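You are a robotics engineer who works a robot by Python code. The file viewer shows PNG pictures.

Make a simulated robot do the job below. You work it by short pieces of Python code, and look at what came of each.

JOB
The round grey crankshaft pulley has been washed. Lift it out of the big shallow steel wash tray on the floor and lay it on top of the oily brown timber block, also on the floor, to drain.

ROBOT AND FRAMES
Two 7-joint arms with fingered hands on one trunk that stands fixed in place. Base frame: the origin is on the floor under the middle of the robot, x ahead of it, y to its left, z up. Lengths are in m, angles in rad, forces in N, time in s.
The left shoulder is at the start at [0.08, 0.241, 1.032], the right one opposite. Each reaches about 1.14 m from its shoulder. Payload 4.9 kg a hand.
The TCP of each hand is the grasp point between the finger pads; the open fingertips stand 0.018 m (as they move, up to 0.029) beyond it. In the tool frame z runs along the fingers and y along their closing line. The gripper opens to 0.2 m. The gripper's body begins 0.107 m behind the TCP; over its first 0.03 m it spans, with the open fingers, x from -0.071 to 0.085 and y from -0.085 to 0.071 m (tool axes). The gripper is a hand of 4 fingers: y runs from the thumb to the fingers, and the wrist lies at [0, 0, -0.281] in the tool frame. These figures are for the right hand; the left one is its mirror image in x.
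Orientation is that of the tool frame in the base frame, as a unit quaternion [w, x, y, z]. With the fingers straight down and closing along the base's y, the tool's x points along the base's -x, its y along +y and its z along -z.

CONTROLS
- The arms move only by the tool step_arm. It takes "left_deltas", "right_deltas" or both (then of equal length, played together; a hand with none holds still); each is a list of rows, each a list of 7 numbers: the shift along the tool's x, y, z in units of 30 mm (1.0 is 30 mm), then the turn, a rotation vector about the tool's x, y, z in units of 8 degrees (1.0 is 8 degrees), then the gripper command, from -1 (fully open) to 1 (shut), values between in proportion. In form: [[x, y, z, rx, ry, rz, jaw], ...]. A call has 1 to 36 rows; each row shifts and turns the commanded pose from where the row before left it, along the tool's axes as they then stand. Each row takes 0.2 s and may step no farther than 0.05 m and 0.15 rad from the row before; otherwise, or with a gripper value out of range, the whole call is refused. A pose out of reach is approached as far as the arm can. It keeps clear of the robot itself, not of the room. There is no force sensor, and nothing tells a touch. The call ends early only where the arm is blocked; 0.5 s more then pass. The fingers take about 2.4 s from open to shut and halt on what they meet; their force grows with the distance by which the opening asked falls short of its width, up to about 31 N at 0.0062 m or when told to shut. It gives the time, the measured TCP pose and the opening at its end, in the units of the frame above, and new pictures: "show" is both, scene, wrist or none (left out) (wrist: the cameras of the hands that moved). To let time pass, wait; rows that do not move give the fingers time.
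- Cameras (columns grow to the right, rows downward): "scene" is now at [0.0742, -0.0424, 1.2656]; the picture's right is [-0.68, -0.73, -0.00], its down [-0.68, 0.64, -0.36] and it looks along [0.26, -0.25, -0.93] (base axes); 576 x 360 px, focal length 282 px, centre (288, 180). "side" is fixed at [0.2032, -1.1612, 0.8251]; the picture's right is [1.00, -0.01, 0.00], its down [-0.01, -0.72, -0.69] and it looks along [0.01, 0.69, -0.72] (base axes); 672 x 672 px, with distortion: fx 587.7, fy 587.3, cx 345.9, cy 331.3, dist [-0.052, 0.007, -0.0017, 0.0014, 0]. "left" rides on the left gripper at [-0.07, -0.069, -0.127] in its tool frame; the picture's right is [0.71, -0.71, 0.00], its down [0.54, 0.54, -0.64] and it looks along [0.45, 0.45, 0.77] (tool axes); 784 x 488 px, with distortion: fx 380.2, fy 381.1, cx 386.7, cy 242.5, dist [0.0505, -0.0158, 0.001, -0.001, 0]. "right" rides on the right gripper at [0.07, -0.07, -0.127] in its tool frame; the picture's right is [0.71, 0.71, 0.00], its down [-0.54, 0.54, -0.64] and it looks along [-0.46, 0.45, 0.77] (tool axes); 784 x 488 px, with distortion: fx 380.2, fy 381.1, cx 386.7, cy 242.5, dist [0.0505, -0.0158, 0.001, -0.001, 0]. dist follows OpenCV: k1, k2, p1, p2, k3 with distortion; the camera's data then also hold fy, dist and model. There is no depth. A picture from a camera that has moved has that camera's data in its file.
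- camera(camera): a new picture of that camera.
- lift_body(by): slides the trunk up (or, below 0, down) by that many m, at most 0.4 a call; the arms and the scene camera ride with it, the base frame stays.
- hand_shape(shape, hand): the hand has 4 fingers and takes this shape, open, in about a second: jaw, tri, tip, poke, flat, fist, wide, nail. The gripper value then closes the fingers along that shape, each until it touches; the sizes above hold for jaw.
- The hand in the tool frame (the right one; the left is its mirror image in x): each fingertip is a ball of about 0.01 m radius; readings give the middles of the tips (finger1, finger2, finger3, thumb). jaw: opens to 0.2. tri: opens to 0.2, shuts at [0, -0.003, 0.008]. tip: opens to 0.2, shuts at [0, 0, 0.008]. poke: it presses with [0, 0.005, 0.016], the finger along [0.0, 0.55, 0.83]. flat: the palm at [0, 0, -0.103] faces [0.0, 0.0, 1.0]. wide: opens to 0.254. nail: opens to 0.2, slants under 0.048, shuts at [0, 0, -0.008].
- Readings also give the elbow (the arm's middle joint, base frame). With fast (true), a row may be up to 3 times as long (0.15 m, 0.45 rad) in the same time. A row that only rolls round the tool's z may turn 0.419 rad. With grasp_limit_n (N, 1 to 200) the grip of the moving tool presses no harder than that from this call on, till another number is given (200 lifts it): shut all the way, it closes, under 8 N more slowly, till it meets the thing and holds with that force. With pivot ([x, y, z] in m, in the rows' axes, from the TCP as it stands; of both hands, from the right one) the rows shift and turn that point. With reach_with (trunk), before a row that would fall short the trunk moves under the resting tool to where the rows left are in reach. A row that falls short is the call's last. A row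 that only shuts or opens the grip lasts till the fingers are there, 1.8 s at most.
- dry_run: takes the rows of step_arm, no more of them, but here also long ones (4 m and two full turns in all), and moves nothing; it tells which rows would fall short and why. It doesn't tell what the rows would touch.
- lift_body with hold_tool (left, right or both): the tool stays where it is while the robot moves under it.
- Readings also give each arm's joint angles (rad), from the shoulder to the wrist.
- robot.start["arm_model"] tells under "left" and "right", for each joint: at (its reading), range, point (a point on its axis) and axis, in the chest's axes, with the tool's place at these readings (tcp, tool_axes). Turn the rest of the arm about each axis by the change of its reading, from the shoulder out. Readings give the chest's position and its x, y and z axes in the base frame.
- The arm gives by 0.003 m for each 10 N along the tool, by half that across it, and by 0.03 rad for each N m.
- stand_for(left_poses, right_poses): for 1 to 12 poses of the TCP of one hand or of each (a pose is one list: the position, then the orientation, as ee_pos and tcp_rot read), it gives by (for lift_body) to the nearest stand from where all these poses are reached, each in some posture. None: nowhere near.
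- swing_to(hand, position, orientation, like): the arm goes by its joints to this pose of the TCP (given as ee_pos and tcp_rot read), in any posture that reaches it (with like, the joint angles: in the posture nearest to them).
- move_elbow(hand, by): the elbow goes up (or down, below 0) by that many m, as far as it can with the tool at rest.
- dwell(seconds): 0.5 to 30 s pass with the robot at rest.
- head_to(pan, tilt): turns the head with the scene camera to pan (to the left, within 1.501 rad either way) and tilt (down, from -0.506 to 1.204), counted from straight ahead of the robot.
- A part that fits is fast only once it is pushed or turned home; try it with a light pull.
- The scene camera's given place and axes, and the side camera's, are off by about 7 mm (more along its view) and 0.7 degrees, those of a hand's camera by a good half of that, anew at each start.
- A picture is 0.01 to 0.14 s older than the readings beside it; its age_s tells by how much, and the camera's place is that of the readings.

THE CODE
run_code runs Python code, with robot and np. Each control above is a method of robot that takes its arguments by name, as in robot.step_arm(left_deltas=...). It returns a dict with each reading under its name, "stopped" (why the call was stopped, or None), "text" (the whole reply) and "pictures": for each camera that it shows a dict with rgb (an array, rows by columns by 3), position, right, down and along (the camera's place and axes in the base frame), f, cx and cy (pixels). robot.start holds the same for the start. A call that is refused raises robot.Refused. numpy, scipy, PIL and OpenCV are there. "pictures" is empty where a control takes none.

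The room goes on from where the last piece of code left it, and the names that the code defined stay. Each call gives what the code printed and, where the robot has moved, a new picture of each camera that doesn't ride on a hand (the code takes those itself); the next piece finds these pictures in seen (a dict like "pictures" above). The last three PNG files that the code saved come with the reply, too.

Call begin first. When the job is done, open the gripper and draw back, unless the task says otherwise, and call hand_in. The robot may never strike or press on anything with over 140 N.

Request:
begin()

```text
The code runs in /workdir/runs/start0.
time_s: 0.0
left_ee_pos: [0.493, -0.0538, 0.3294]
left_tcp_rot: [-0.001, -0.001, 1.0, 0.001]
left_gripper_width: 0.2
left_shape: jaw
left_fingertips: [[-0.1105, -0.0004, 0.0079], [0.0002, 0.11, 0.0083], [0.11, -0.0006, 0.0078], [0.0003, -0.1106, 0.0081]]
left_joint angles: [-0.684, 0.115, 0.075, 1.599, -0.009, -1.714, 2.18]
left_elbow: [0.1527, 0.1843, 0.5914]
right_ee_pos: [0.0876, -0.6131, 0.2321]
right_tcp_rot: [0.0, 0.0, 1.0, 0.0]
right_gripper_width: 0.1999
right_shape: jaw
right_fingertips: [[0.1089, -0.0001, 0.0083], [0.0, 0.1082, 0.0084], [-0.1092, 0.0, 0.0083], [0.0001, -0.1102, 0.008]]
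right_joint angles: [-0.168, -0.649, 0.937, 1.676, 0.531, -1.295, -2.389]
right_elbow: [-0.1609, -0.3155, 0.6622]
trunk travel left (down, up): [-0.05, 0.79]
chest position: [0.0011, -0.0009, 1.0317]
chest axes: [[1.0, 0.0, -0.001], [0.0, 1.0, 0.0018], [0.001, -0.0018, 1.0]]
head pan, tilt: [-0.752, 1.201]
at 0 s; pictures: scene, side
```

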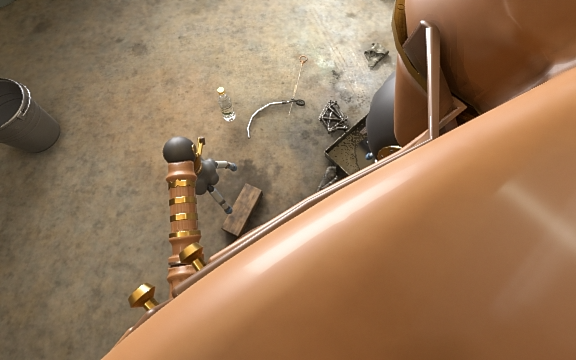

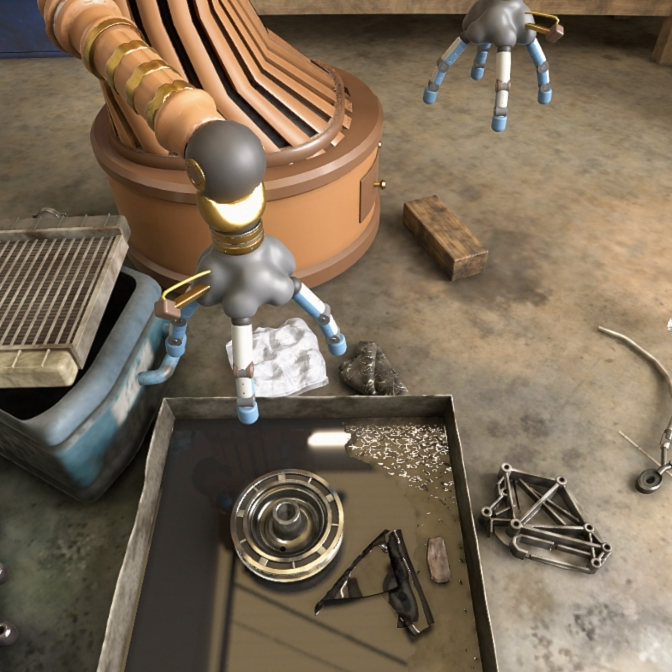

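```python
from PIL import Image
import cv2, json
def save(p,name,scale=1):
    im=Image.fromarray(p['rgb'])
    if scale!=1: im=im.resize((int(im.width*scale),int(im.height*scale)),Image.LANCZOS)
    im.save(name)
print(robot.start.keys())
for k,v in robot.start['pictures'].items():
    print(k,{a:b for a,b in v.items() if a!='rgb'})
print(robot.start['arm_model'])
r=robot.camera(camera='right'); pr=r['pictures']['right']
print(r['text'])
l=robot.camera(camera='left'); pl=l['pictures']['left']
save(pr,'r.png');save(pl,'l.png')
print({a:b for a,b in pr.items() if a!='rgb'})
save(robot.start['pictures']['side'],'s.png',2)
```

```text
dict_keys(['stopped', 'text', 'time_s', 'left_ee_pos', 'left_tcp_rot', 'left_gripper_width', 'left_shape', 'left_fingertips', 'left_joint angles', 'left_elbow', 'right_ee_pos', 'right_tcp_rot', 'right_gripper_width', 'right_shape', 'right_fingertips', 'right_joint angles', 'right_elbow', 'trunk travel left (down, up)', 'chest position', 'chest axes', 'head pan, tilt', 'pictures', 'arm_model'])
scene {'position': array([ 0.0742, -0.0424,  1.2656]), 'right': array([-6.834e-01, -7.301e-01, -6.000e-04]), 'down': array([-0.6808,  0.6376, -0.3605]), 'along': array([ 0.2636, -0.246 , -0.9327]), 'f': 281.5, 'cx': 288.0, 'cy': 180.0, 'age_s': 0.051}
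right {'position': array([ 0.017 , -0.6829,  0.3593]), 'right': array([-0.7073,  0.7069,  0.0014]), 'down': array([0.5418, 0.5408, 0.6434]), 'along': array([ 0.4541,  0.4558, -0.7655]), 'f': 380.2, 'cx': 386.7, 'cy': 242.5, 'fy': 381.1, 'dist': array([ 0.0505, -0.0158,  0.001 , -0.001 ,  0.    ]), 'model': 'radial', 'age_s': 0.048}
left {'position': array([ 0.5639, -0.1234,  0.4554]), 'right': array([-0.7083, -0.7059, -0.0021]), 'down': array([-0.5403,  0.5403,  0.6452]), 'along': array([-0.4543,  0.458 , -0.7641]), 'f': 380.2, 'cx': 386.7, 'cy': 242.5, 'fy': 381.1, 'dist': array([ 0.0505, -0.0158,  0.001 , -0.001 ,  0.    ]), 'model': 'radial', 'age_s': 0.05}
side {'position': array([ 0.2032, -1.1612,  0.8251]), 'right': array([ 0.9999, -0.0106,  0.    ]), 'down': array([-0.0076, -0.7213, -0.6926]), 'along': array([ 0.0073,  0.6925, -0.7213]), 'f': 587.7, 'cx': 345.9, 'cy': 331.3, 'fy': 587.3, 'dist': array([-0.052 ,  0.007 , -0.0017,  0.0014,  0.    ]), 'model': 'radial', 'age_s': 0.1}
{'left': {'at': [-0.68487, 0.11589, 0.07487, 1.5989, -0.00803, -1.71409, 2.18027], 'range': [[-1.8675, 1.8675], [-1.15192, 2.16421], [-2.56563, 2.56563], [0.03491, 2.56563], [-2.86234, 2.86234], [-2.00713, 2.00713], [-3.00197, 3.00197]], 'point': [[0.0789, 0.243, 0.1101], [0.079, 0.2428, -0.0002], [0.0911, 0.2327, -0.1334], [0.1532, 0.1857, -0.4395], [0.2651, 0.1072, -0.4613], [0.4928, -0.0518, -0.4205], [0.4929, -0.052, -0.4905]], 'axis': [[-0.001, 0.0018, 1.0], [-0.6326, -0.7744, 0.0008], [-0.0906, 0.075, 0.9931], [-0.5734, -0.8192, 0.0095], [-0.8114, 0.5662, -0.1451], [-0.5725, -0.8199, 0.0016], [-0.001, 0.0026, 1.0]], 'slides': [False, False, False, False, False, False, False], 'tcp': [0.4931, -0.0525, -0.7013], 'tool_axes': [[-1.0, -0.0001, -0.001], [-0.0001, 1.0, -0.0026], [0.001,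 -0.0026, -1.0]]}, 'right': {'at': [-0.16738, -0.64944, 0.93794, 1.67534, 0.53075, -1.29416, -2.38848], 'range': [[-1.8675, 1.8675], [-1.15192, 2.16421], [-2.56563, 2.56563], [0.03491, 2.56563], [-2.86234, 2.86234], [-2.00713, 2.00713], [-3.00197, 3.00197]], 'point': [[0.0789, -0.2389, 0.111], [0.079, -0.2391, 0.0006], [-0.0009, -0.2528, -0.1063], [-0.1625, -0.3145, -0.3704], [-0.0975, -0.4146, -0.4405], [0.0872, -0.6118, -0.5165], [0.0873, -0.612, -0.5865]], 'axis': [[0.001, -0.0018, -1.0], [0.1667, -0.986, 0.0019], [-0.5955, -0.1022, -0.7968], [-0.5351, -0.6893, 0.4883], [0.6581, -0.7026, -0.2707], [-0.7296, -0.6838, 0.0012], [0.0009, -0.0026, -1.0]], 'slides': [False, False, False, False, False, False, False], 'tcp': [0.0875, -0.6126, -0.7972], 'tool_axes': [[-1.0, 0.0001, -0.0009], [0.0001, 1.0, -0.0026], [0.0009, -0.0026, -1.0]]}}
taken
{'position': array([ 0.017 , -0.6829,  0.3593]), 'right': array([-0.7073,  0.7069,  0.0014]), 'down': array([0.5418, 0.5408, 0.6434]), 'along': array([ 0.4541,  0.4558, -0.7655]), 'f': 380.2, 'cx': 386.7, 'cy': 242.5, 'fy': 381.1, 'dist': array([ 0.0505, -0.0158,  0.001 , -0.001 ,  0.    ]), 'model': 'radial', 'age_s': 0.048}
at 0 s; pictures: r.png, l.png, s.png
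```

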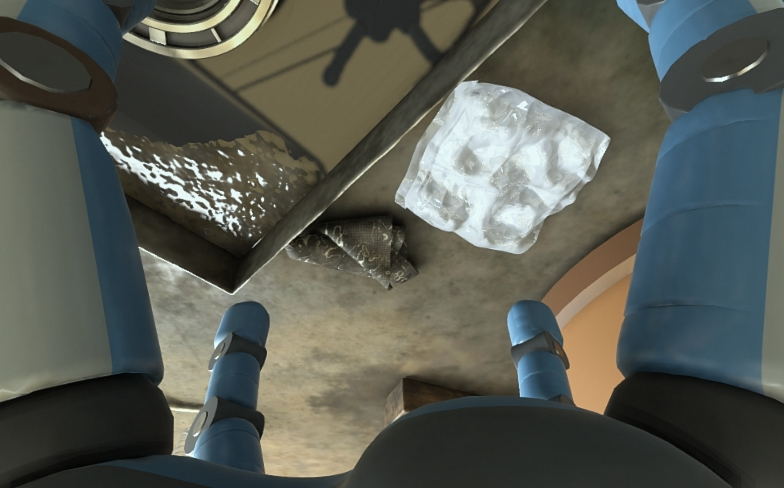

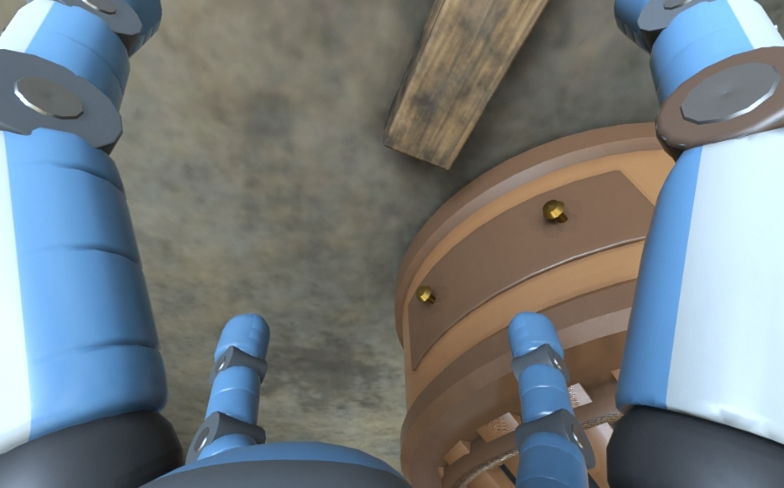

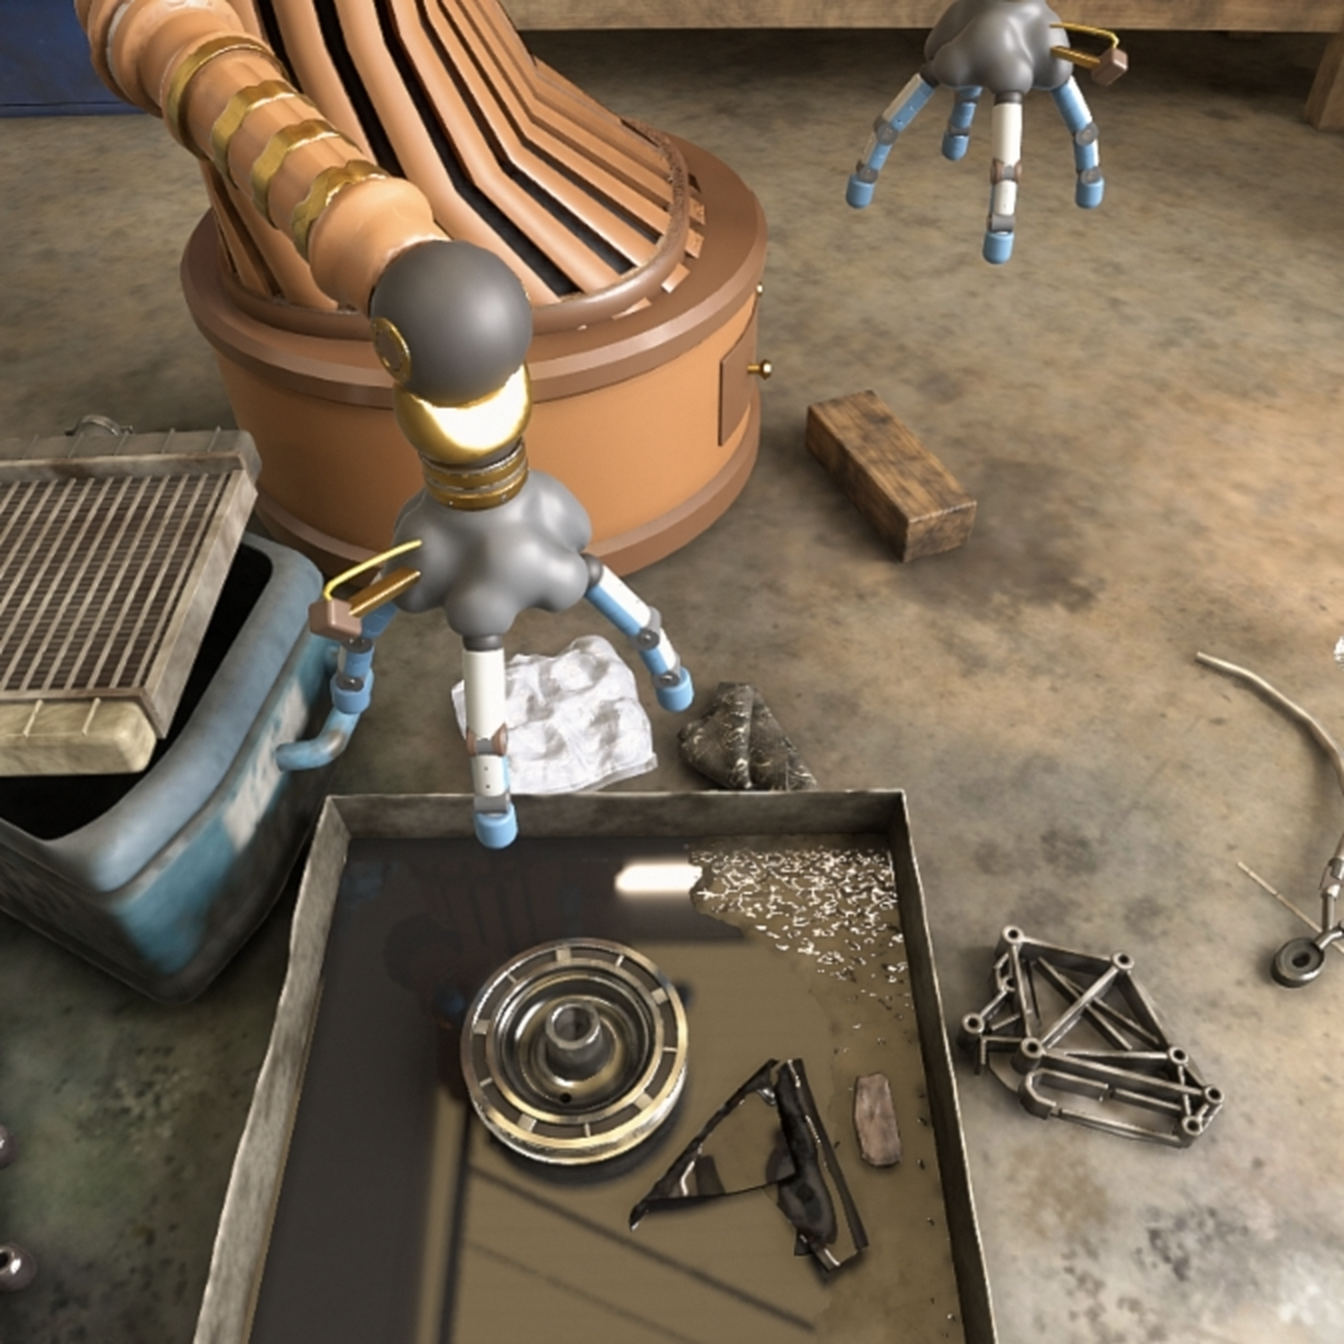

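```python
from scipy.spatial.transform import Rotation as R
def K(p): return np.array([[p['f'],0,p['cx']],[0,p.get('fy',p['f']),p['cy']],[0,0,1.]])
def D(p): return np.array(p.get('dist',np.zeros(5)),float)
def Rc(p): return np.array([p['right'],p['down'],p['along']]).T
def ray(p,u,v):
    n=cv2.undistortPoints(np.array([[[u,v]]],float),K(p),D(p))[0,0]
    d=Rc(p)@np.array([n[0],n[1],1]); return np.array(p['position']),d/np.linalg.norm(d)
def onz(p,u,v,z):
    o,d=ray(p,u,v); return o+d*(z-o[2])/d[2]
def proj(p,X):
    X=np.atleast_2d(X).astype(float); Xc=(X-p['position'])@Rc(p)
    return cv2.projectPoints(Xc,np.zeros(3),np.zeros(3),K(p),D(p))[0][:,0]
def tri(obs):
    A=np.zeros((3,3));b=np.zeros(3)
    for p,u,v in obs:
        o,d=ray(p,u,v);M=np.eye(3)-np.outer(d,d);A+=M;b+=M@o
    X=np.linalg.solve(A,b)
    return X,[np.round(proj(p,X)[0]-[u,v],1) for p,u,v in obs]
np.set_printoptions(precision=4,suppress=True)
S0=robot.start['pictures']['side'];C0=robot.start['pictures']['scene']
for z in (0.02,0.04,0.06):
    print(z,[onz(S0,u/2,v/2,z) for u,v in [(462,1045),(688,1045),(575,938),(575,1152),(573,1022)]])
print('block')
for z in (0.05,0.07,0.09):
    print(z,[onz(S0,u/2,v/2,z) for u,v in [(808,408),(871,390),(976,503),(908,520)]])
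print([onz(S0,u/2,v/2,0) for u,v in [(806,450),(905,562),(970,543)]])
print('tray',[onz(S0,u/2,v/2,0.07) for u,v in [(328,796),(903,790)]])
print(tri([(S0,404,204),(pl,447,169)]),tri([(S0,435.5,195),(pl,385,145)]))
def crop(p,box,name,s=4):
    im=Image.fromarray(p['rgb']).crop(box);im=im.resize((im.width*s,im.height*s),Image.LANCZOS);im.save(name)
crop(S0,(210,440,460,660),'a.png',5)
crop(S0,(380,170,520,300),'b.png',7)
crop(C0,(200,150,300,260),'c.png',8)
```

```text
0.02 [array([ 0.0397, -0.7732,  0.02  ]), array([ 0.2044, -0.7741,  0.02  ]), array([ 0.1173, -0.6846,  0.02  ]), array([ 0.1264, -0.8518,  0.02  ]), array([ 0.1197, -0.7553,  0.02  ])]
0.04 [array([ 0.0438, -0.7828,  0.04  ]), array([ 0.2044, -0.7837,  0.04  ]), array([ 0.1194, -0.6964,  0.04  ]), array([ 0.1283, -0.8595,  0.04  ]), array([ 0.1218, -0.7654,  0.04  ])]
0.06 [array([ 0.0478, -0.7924,  0.06  ]), array([ 0.2043, -0.7933,  0.06  ]), array([ 0.1216, -0.7083,  0.06  ]), array([ 0.1302, -0.8672,  0.06  ]), array([ 0.1239, -0.7755,  0.06  ])]
block
0.05 [array([ 0.3497, -0.01  ,  0.05  ]), array([0.4271, 0.0268, 0.05  ]), array([ 0.5131, -0.1869,  0.05  ]), array([ 0.4372, -0.2145,  0.05  ])]
0.07 [array([ 0.3459, -0.0397,  0.07  ]), array([ 0.4213, -0.0038,  0.07  ]), array([ 0.5051, -0.2121,  0.07  ]), array([ 0.4312, -0.2389,  0.07  ])]
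0.09 [array([ 0.3421, -0.0694,  0.09  ]), array([ 0.4155, -0.0345,  0.09  ]), array([ 0.4971, -0.2372,  0.09  ]), array([ 0.4251, -0.2634,  0.09  ])]
[array([ 0.3498, -0.0227,  0.    ]), array([ 0.4394, -0.2234, -0.    ]), array([ 0.5141, -0.193 , -0.    ])]
tray [array([-0.0848, -0.5829,  0.07  ]), array([ 0.3799, -0.581 ,  0.07  ])]
(array([ 0.3509, -0.0117,  0.0497]), [array([0.6, 0.5]), array([0.3, 1.5])]) (array([0.427 , 0.0171, 0.055 ]), [array([0.6, 0.5]), array([0.5, 1.7])])
at 0 s; pictures: a.png, b.png, c.png
```

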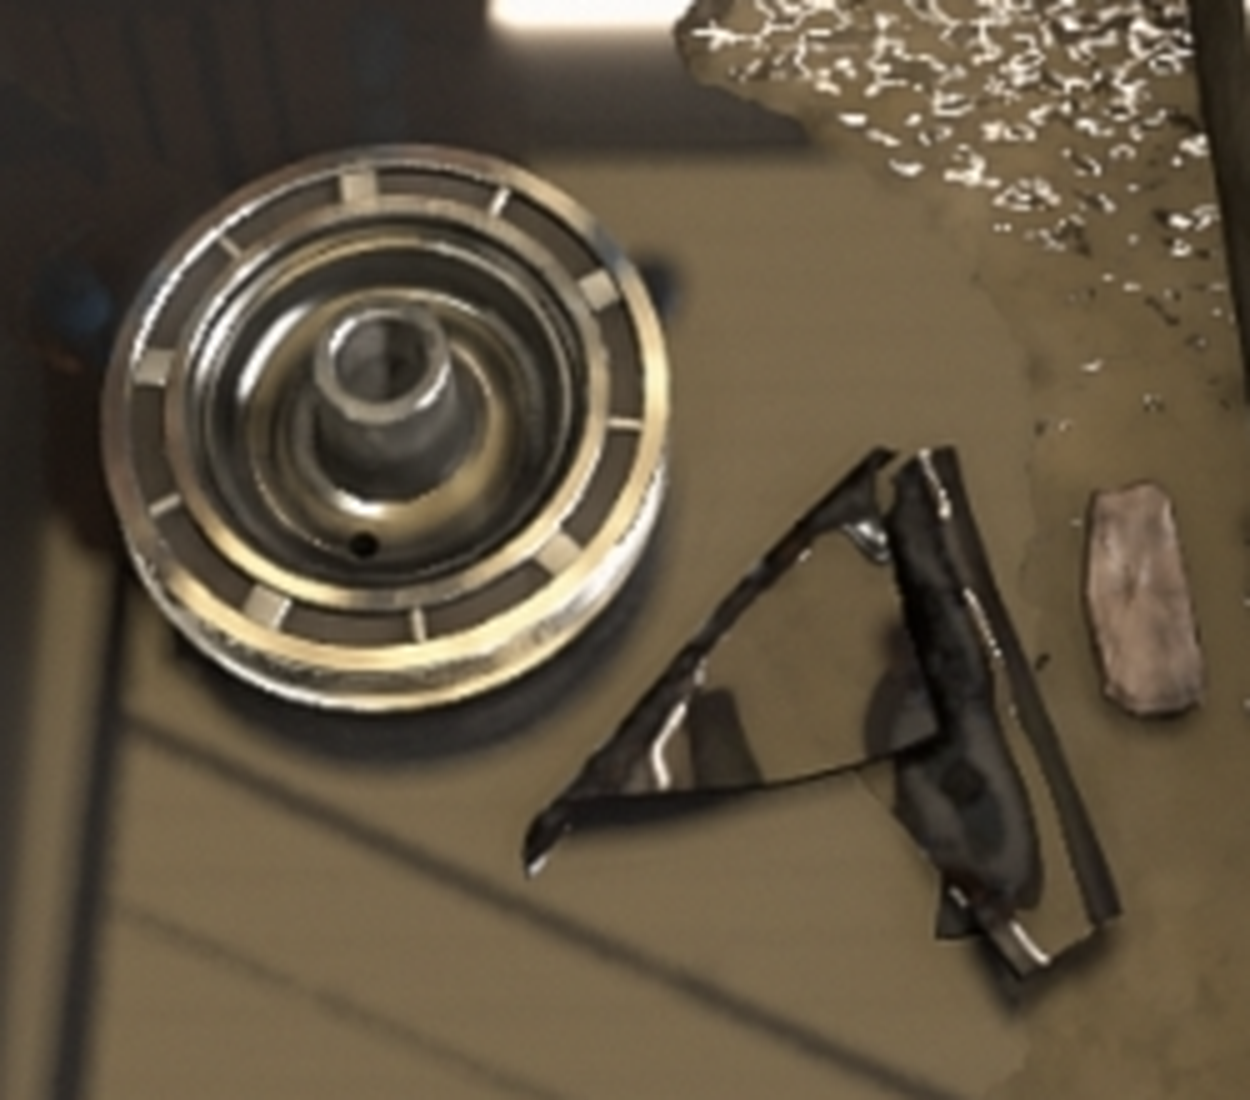

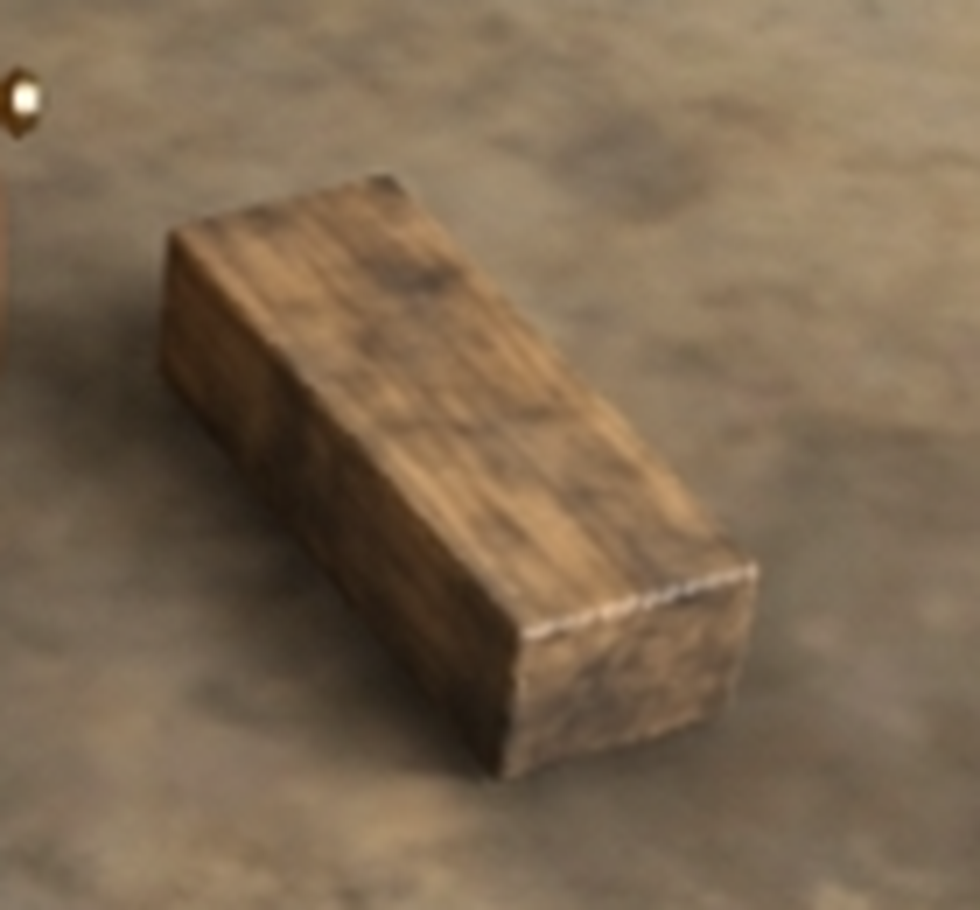

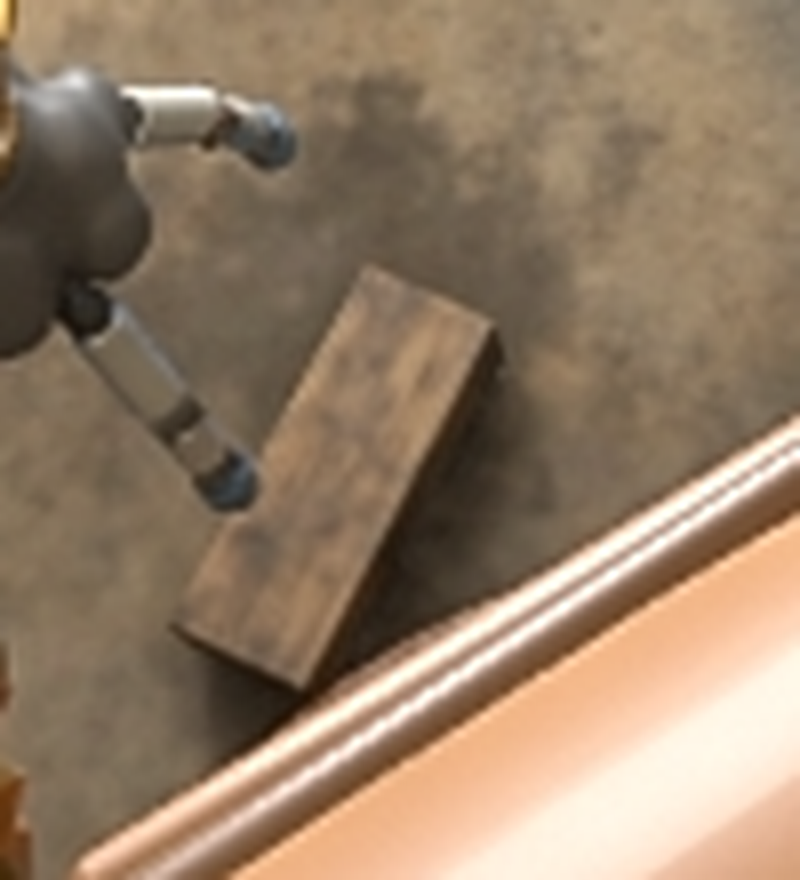

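```python
st=dict(robot.start)
def upd(r):
    for k,v in r.items():
        if k not in('pictures','text'): st[k]=v
    return r
def rot(q): return R.from_quat([q[1],q[2],q[3],q[0]])
def quat(Rr):
    q=Rr.as_quat(); return [q[3],q[0],q[1],q[2]]
def pose(h): return np.array(st[h+'_ee_pos']),rot(st[h+'_tcp_rot'])
def down(yaw): return R.from_euler('z',yaw,degrees=True)*rot([0,0,1,0])
def rows_to(p0,R0,p1,R1,jaw,step=0.03,ang=0.1):
    dp=np.array(p1)-p0; rv=(R0.inv()*R1).as_rotvec()
    n=max(1,int(np.ceil(max(np.linalg.norm(dp)/step,np.linalg.norm(rv)/ang))))
    rows=[];Rk=R0
    for i in range(n):
        rows.append([*(Rk.inv().apply(dp/n)/0.03),*(rv/n/np.radians(8)),jaw])
        Rk=Rk*R.from_rotvec(rv/n)
    return [[float(x) for x in r] for r in rows]
def rep(h):
    p,Rr=pose(h)
    print(h,'t',st['time_s'],'pos',p,'rot',st[h+'_tcp_rot'],'w',st[h+'_gripper_width'],'stopped',st['stopped'],'\n  q',st[h+'_joint angles'],'elbow',st[h+'_elbow'],'chest',st['chest position'])
jaw={'left':-1,'right':-1}
def move(h,p1,R1=None,step=0.03,ang=0.1,dry=False,**kw):
    p0,R0=pose(h)
    if R1 is None:R1=R0
    rows=rows_to(p0,R0,p1,R1,jaw[h],step,ang)
    if dry:
        r=robot.dry_run(**{h+'_deltas':rows});print(r['text']);return r
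    r=upd(robot.step_arm(**{h+'_deltas':rows},**kw));rep(h);return r
r=upd(robot.head_to(pan=0.6,tilt=1.0));save(r['pictures']['scene'],'a.png',2)
r=upd(robot.head_to(pan=-0.1,tilt=1.2));save(r['pictures']['scene'],'b.png',2)
C1=r['pictures']['scene']
move('left',[0.50,0.30,0.42],dry=True)
move('right',[0.124,-0.783,0.03],dry=True)
print(robot.stand_for(right_poses=[[0.124,-0.783,0.025,0,0,1,0],[0.43,-0.104,0.07,0,0,1,0]])['text'])
```

```text
every row is in reach
left fingertips at the last pose, as now bent (base frame): [[0.611, 0.3, 0.412], [0.501, 0.41, 0.412], [0.391, 0.3, 0.412], [0.501, 0.19, 0.412]]
right hand would fall short: row 8, 9 (row 8: the arm is stretched; short by 0.009 m and 0.0 rad; the last pose is in reach with the trunk moved by -0.05 m; with reach_with the robot looks for a place from which the rows are in reach)
right fingertips at the last pose, as now bent (base frame): [[0.015, -0.782, 0.023], [0.124, -0.673, 0.023], [0.233, -0.782, 0.023], [0.124, -0.892, 0.023]]
by: None
at 3 s; pictures: scene, side, a.png, b.png
```

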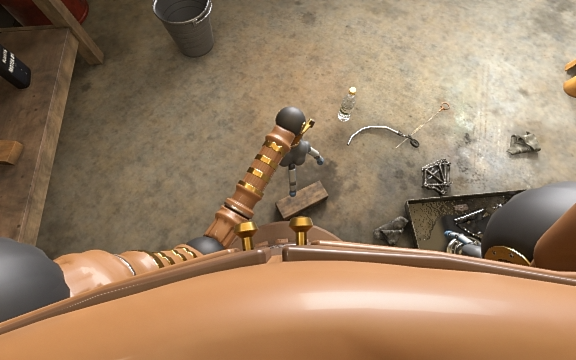

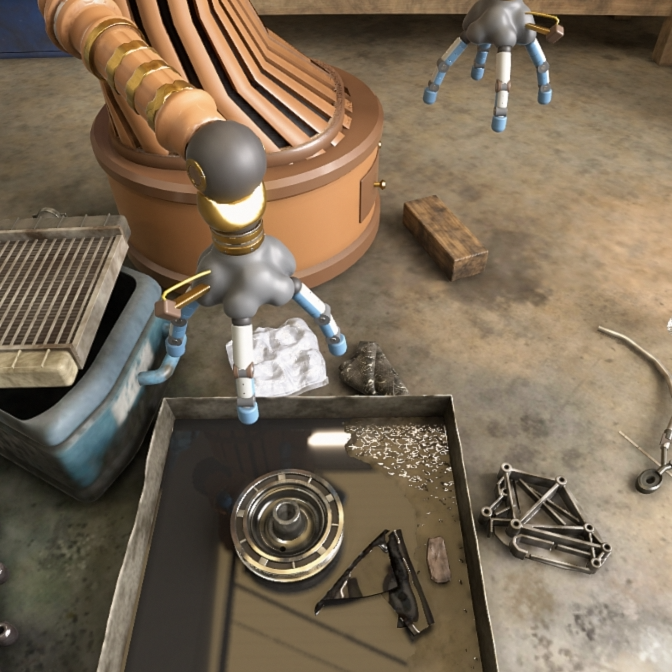

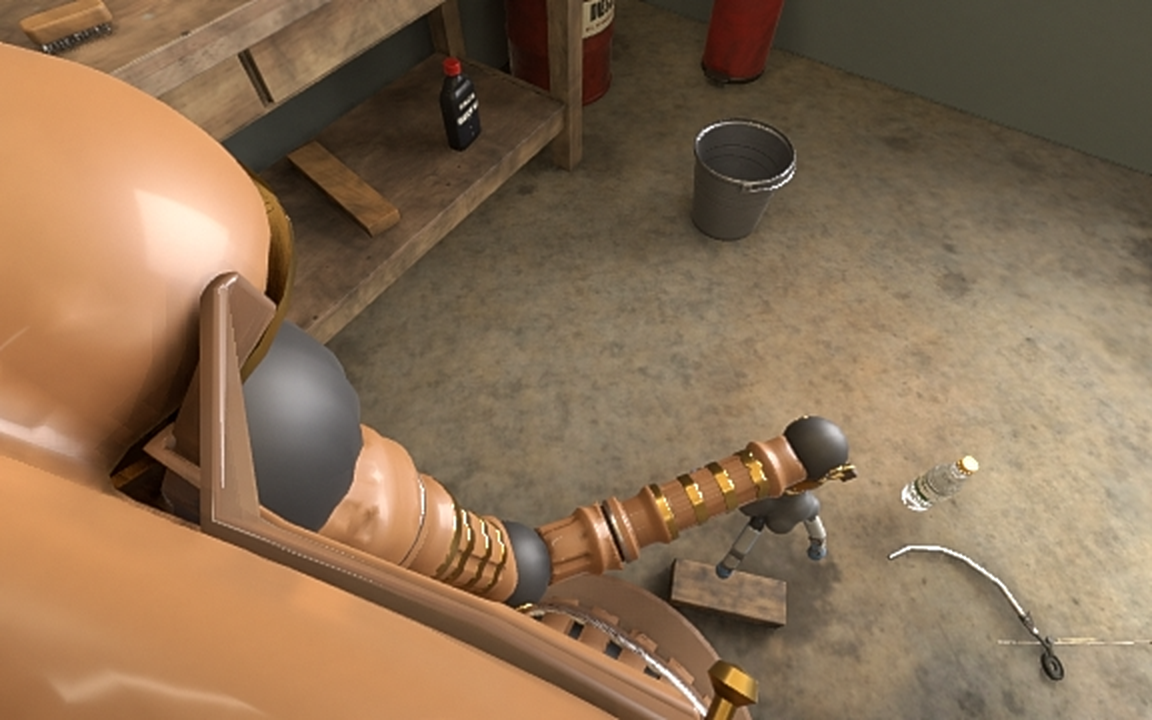

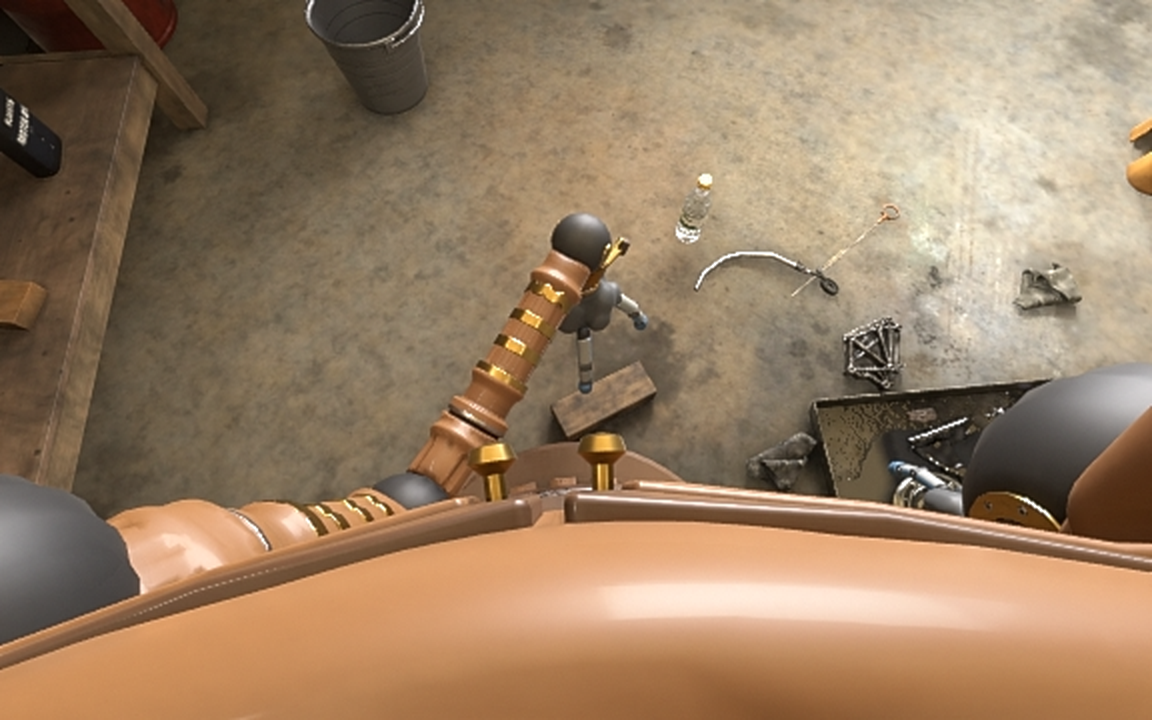

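```python
move('left',[0.50,0.32,0.45])
move('right',[0.0876,-0.66,0.29])
r=upd(robot.lift_body(by=-0.05));rep('right');print(st['trunk travel left (down, up)'])
r=move('right',[0.11,-0.79,0.20],down(0),show='wrist')
P1=r['pictures']['right'];save(P1,'a.png',2)
```

```text
left t 8.4 pos [0.4992 0.32   0.4495] rot [-0.004, 0.001, 1.0, 0.0] w 0.2 stopped None 
  q [-1.438, -0.194, 1.489, 2.033, 0.213, -2.016, 1.613] elbow [0.1149, 0.3262, 0.593] chest [0.0013, -0.0005, 1.0312]
right t 9.4 pos [ 0.0871 -0.6605  0.2896] rot [0.0, 0.0, 1.0, 0.001] w 0.1999 stopped None 
  q [-0.271, -0.675, 1.103, 1.724, 0.6, -1.414, -2.405] elbow [-0.1673, -0.3459, 0.672] chest [0.0012, -0.0008, 1.0311]
right t 10.6 pos [ 0.0876 -0.661   0.2391] rot [0.0, 0.0, 1.0, 0.0] w 0.1999 stopped None 
  q [-0.262, -0.665, 1.105, 1.721, 0.592, -1.415, -2.416] elbow [-0.1622, -0.3441, 0.6209] chest [0.0012, -0.0001, 0.9828]
[0.0, 0.84]
right t 12.6 pos [ 0.1093 -0.7895  0.201 ] rot [0.0, 0.0, 1.0, 0.0] w 0.1999 stopped None 
  q [-0.747, -0.674, 1.485, 1.272, 0.703, -1.286, -2.519] elbow [-0.0941, -0.4578, 0.6304] chest [0.0004, -0.0021, 0.982]
at 13 s; pictures: scene, side, a.png
```

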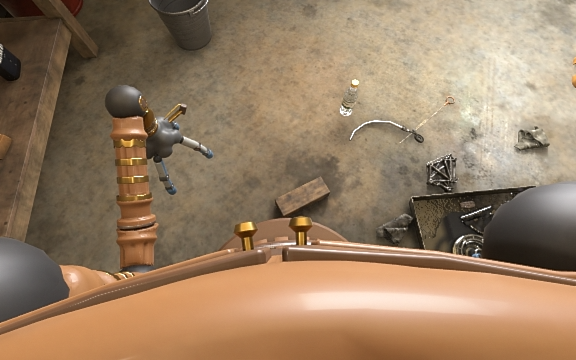

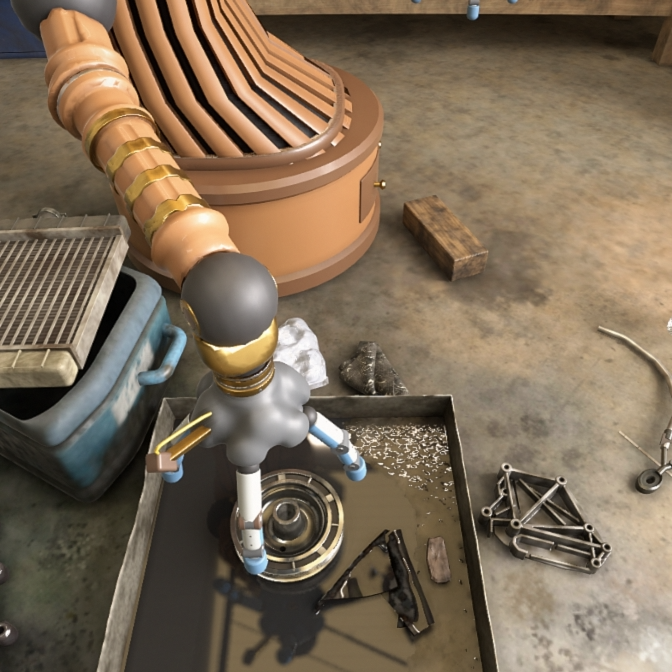

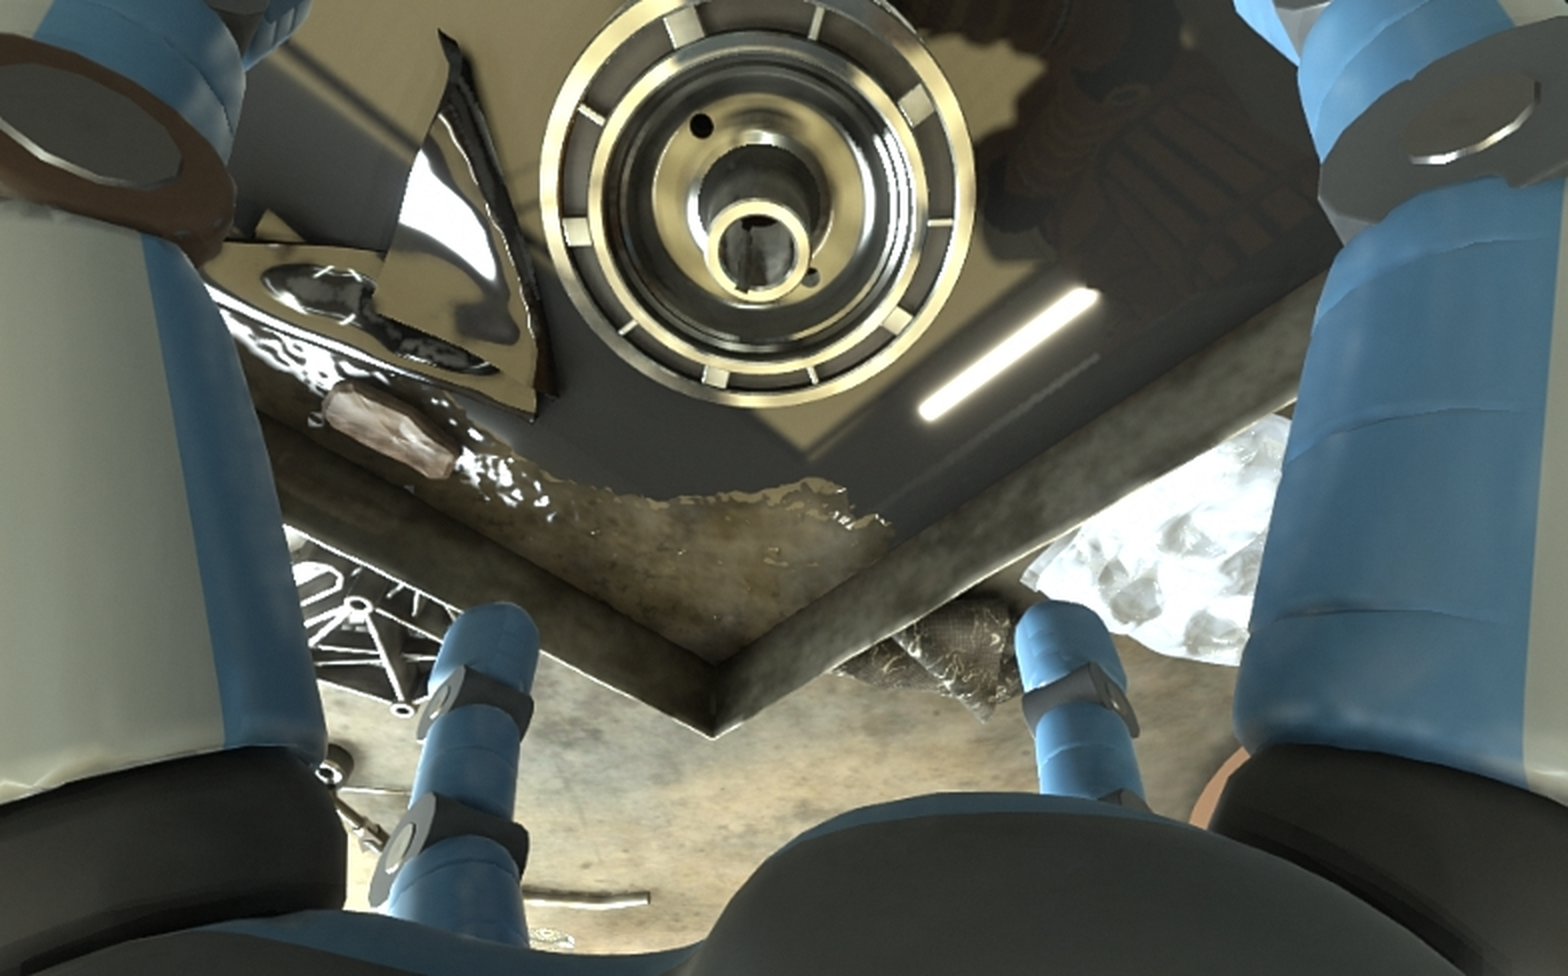

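```python
r=move('right',[0.09,-0.83,0.15],down(0),show='wrist')
P2=r['pictures']['right'];save(P2,'a.png',2)
r=move('right',[0.14,-0.79,0.15],down(45),show='wrist')
P3=r['pictures']['right'];save(P3,'b.png',2)
```

```text
right t 13.7 pos [ 0.0907 -0.8302  0.1508] rot [-0.001, 0.0, 1.0, 0.004] w 0.1999 stopped None 
  q [-0.962, -0.707, 1.588, 0.929, 0.813, -1.112, -2.646] elbow [-0.0535, -0.5045, 0.6418] chest [0.0005, -0.0024, 0.982]
right t 15.8 pos [ 0.1393 -0.7903  0.1478] rot [0.0, -0.382, 0.924, -0.005] w 0.1999 stopped None 
  q [-1.065, -1.012, 0.942, 1.096, 1.22, -0.806, -3.007] elbow [-0.0674, -0.5788, 0.7252] chest [0.0005, -0.0024, 0.982]
at 16 s; pictures: scene, side, a.png, b.png
```

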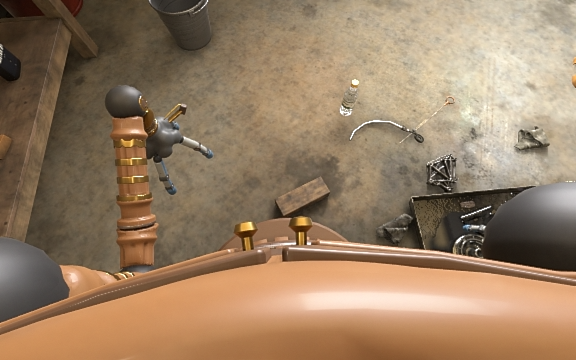

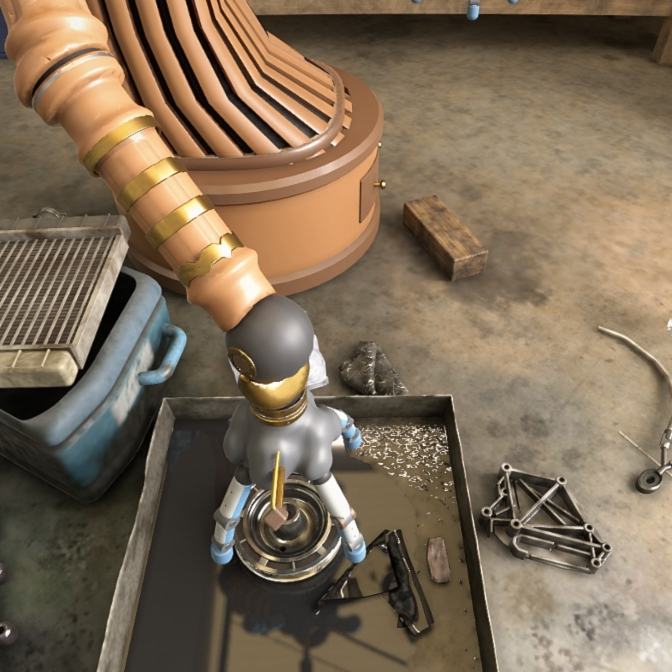

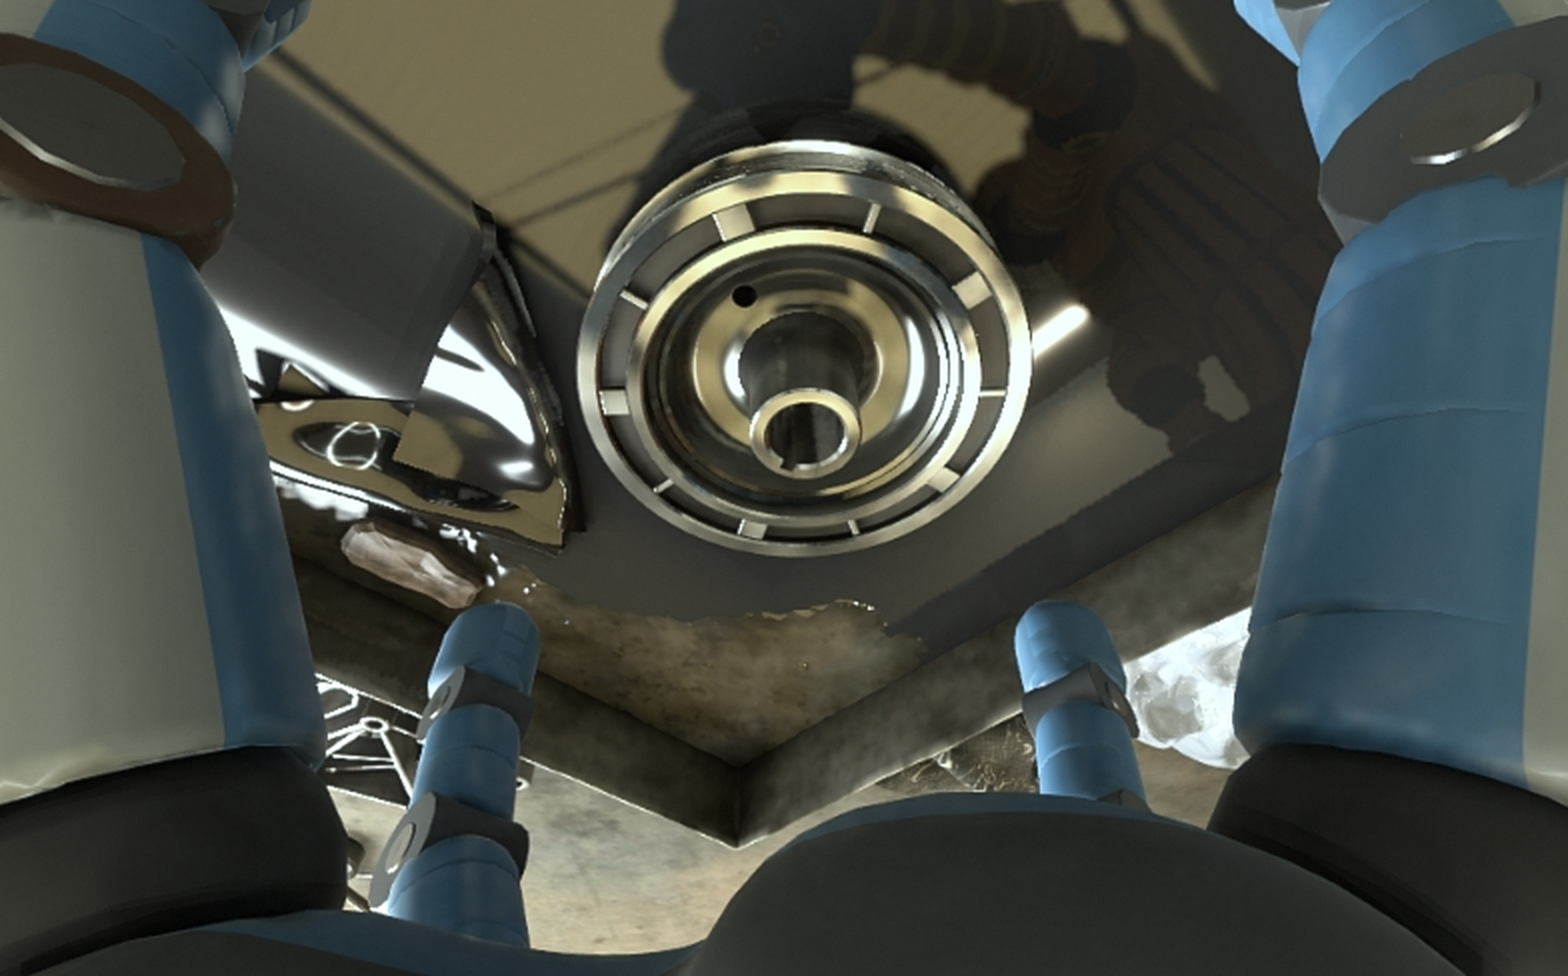

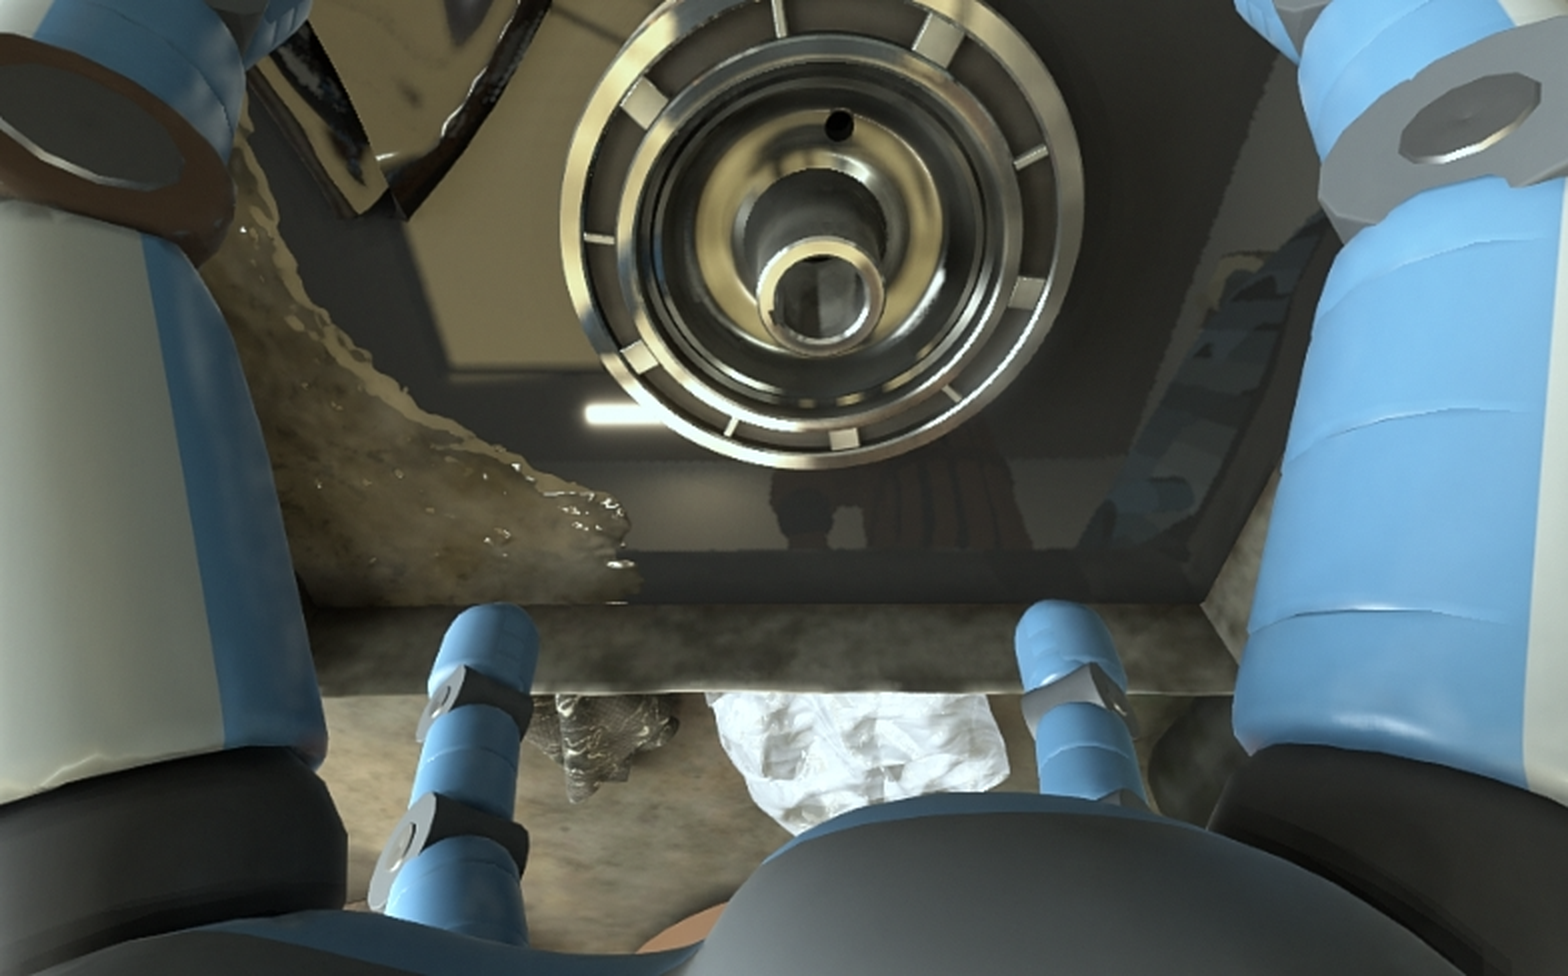

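```python
def h(p,u,v): return (p,u/2-.25,v/2-.25)
def s5(u,v): return (S0,210+u/5-.4,440+v/5-.4)
F={'hubtop':[h(P1,757,251),h(P2,805,433),h(P3,821,297),s5(382,365)],
'hole':[h(P1,702,126),h(P2,744,296),h(P3,839,125),s5(364,545)],
'ribA':[h(P1,684,28),h(P2,733,223),h(P3,939,41),s5(268,608)],
'ribB':[h(P1,916,105),h(P2,971,290),h(P3,1026,293),s5(153,367)],
'ribC':[h(P1,896,321),h(P2,943,480),h(P3,845,439),s5(358,189)],
'ribD':[h(P1,715,377),h(P2,752,529),h(P3,639,357),s5(598,289)],
'ribE':[h(P1,577,232),h(P2,614,402),h(P3,644,103),s5(555,553)],
'brtip':[h(P1,440,31),h(P2,474,203),s5(530,875)],
'brtip2':[h(P1,534,420),h(P2,560,553),h(P3,360,215),s5(950,450)],
'traycorner':[h(P1,714,738),h(P2,737,847),(S0,451.5,395)],
'trayfloorcorner':[h(P1,716,662),h(P2,739,766)],
}
X={}
for k,o in F.items():
    X[k],e=tri(o); X2,e2=tri([a for a in o if a[0] is not S0]);print(k,X[k],e,'| hand only',X2)
ribs=np.array([X['rib'+c] for c in 'ABCDE']);c=ribs.mean(0);print(c,np.linalg.norm(ribs-c,axis=1))
zt=c[2]
for p,pts in [(P1,[(540,190),(975,190),(760,407)]),(P2,[(577,370),(1032,370),(805,557),(805,171)]),(P3,[(559,220),(1084,200),(820,470)])]:
    print([np.linalg.norm(onz(*h(p,u,v),zt)[:2]-c[:2]).round(4) for u,v in pts])
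for z in (0.005,0.01,0.015,0.02,0.025):print(z,np.linalg.norm(onz(*h(P2,805,141),z)[:2]-c[:2]),np.linalg.norm(onz(*s5(370,712),z)[:2]-c[:2]))
```

```text
hubtop [ 0.1239 -0.7816  0.0611] [array([0.1, 2.5]), array([-0.7, -1.1]), array([2.1, 3.9]), array([0.2, 2.1])] | hand only [ 0.1244 -0.7817  0.0591]
hole [ 0.1172 -0.8184  0.0214] [array([-0.7,  3. ]), array([-0.5,  0.7]), array([3.3, 6. ]), array([-0.2,  3.4])] | hand only [ 0.1183 -0.8183  0.0146]
ribA [ 0.094  -0.8446  0.0431] [array([-0.9,  3.2]), array([-0.9,  0.9]), array([2.5, 6.7]), array([-0.7,  3. ])] | hand only [ 0.0942 -0.845   0.0377]
ribB [ 0.0549 -0.7719  0.039 ] [array([0.1, 3.5]), array([-0.4, -0.5]), array([0.9, 3.8]), array([-0.5,  2.7])] | hand only [ 0.0547 -0.7726  0.0374]
ribC [ 0.1113 -0.7124  0.0384] [array([0.5, 2.1]), array([-0.6, -1.5]), array([1.3, 2.4]), array([0.4, 1.5])] | hand only [ 0.1115 -0.713   0.038 ]
ribD [ 0.1845 -0.7491  0.0411] [array([-0.1,  2.3]), array([-0.1, -0.1]), array([3.9, 3.5]), array([0.9, 2.7])] | hand only [ 0.1872 -0.7476  0.0355]
ribE [ 0.1726 -0.8304  0.0446] [array([-0.9,  2.4]), array([-0.4,  1.3]), array([5.6, 5.8]), array([0.3, 3.1])] | hand only [ 0.1761 -0.8299  0.0359]
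brtip [ 0.1631 -0.9028  0.0092] [array([0.5, 3.4]), array([1.1, 2.7]), array([-1.8,  2.5])] | hand only [ 0.1612 -0.9041  0.0105]
brtip2 [ 0.2845 -0.7849  0.0084] [array([-0.2,  1.6]), array([ 0.1, -0.7]), array([0.5, 5.1]), array([-0.5,  2.9])] | hand only [ 0.2829 -0.7867  0.0095]
traycorner [ 0.385  -0.5673  0.0491] [array([-0. ,  1.3]), array([ 1.2, -0.2]), array([0.3, 1.2])] | hand only [ 0.3789 -0.5737  0.0532]
trayfloorcorner [ 0.3578 -0.5937  0.0158] [array([-0.5,  0.2]), array([ 0.5, -0.1])] | hand only [ 0.3578 -0.5937  0.0158]
[ 0.1235 -0.7817  0.0412] [0.0695 0.0693 0.0704 0.0692 0.0693]
[np.float64(0.0814), np.float64(0.0814), np.float64(0.0795)]
[np.float64(0.0817), np.float64(0.0828), np.float64(0.0833), np.float64(0.0806)]
[np.float64(0.0843), np.float64(0.0811), np.float64(0.08)]
0.005 0.07859193417715887 0.0728514555029007
0.01 0.08002589400874602 0.07469804383891895
0.015 0.08146047030160057 0.07654914374929486
0.02 0.08289563105063852 0.07840443568484243
0.025 0.08433134641683326 0.08026362895039181
at 16 s; pictures: none, as the robot has not moved
```

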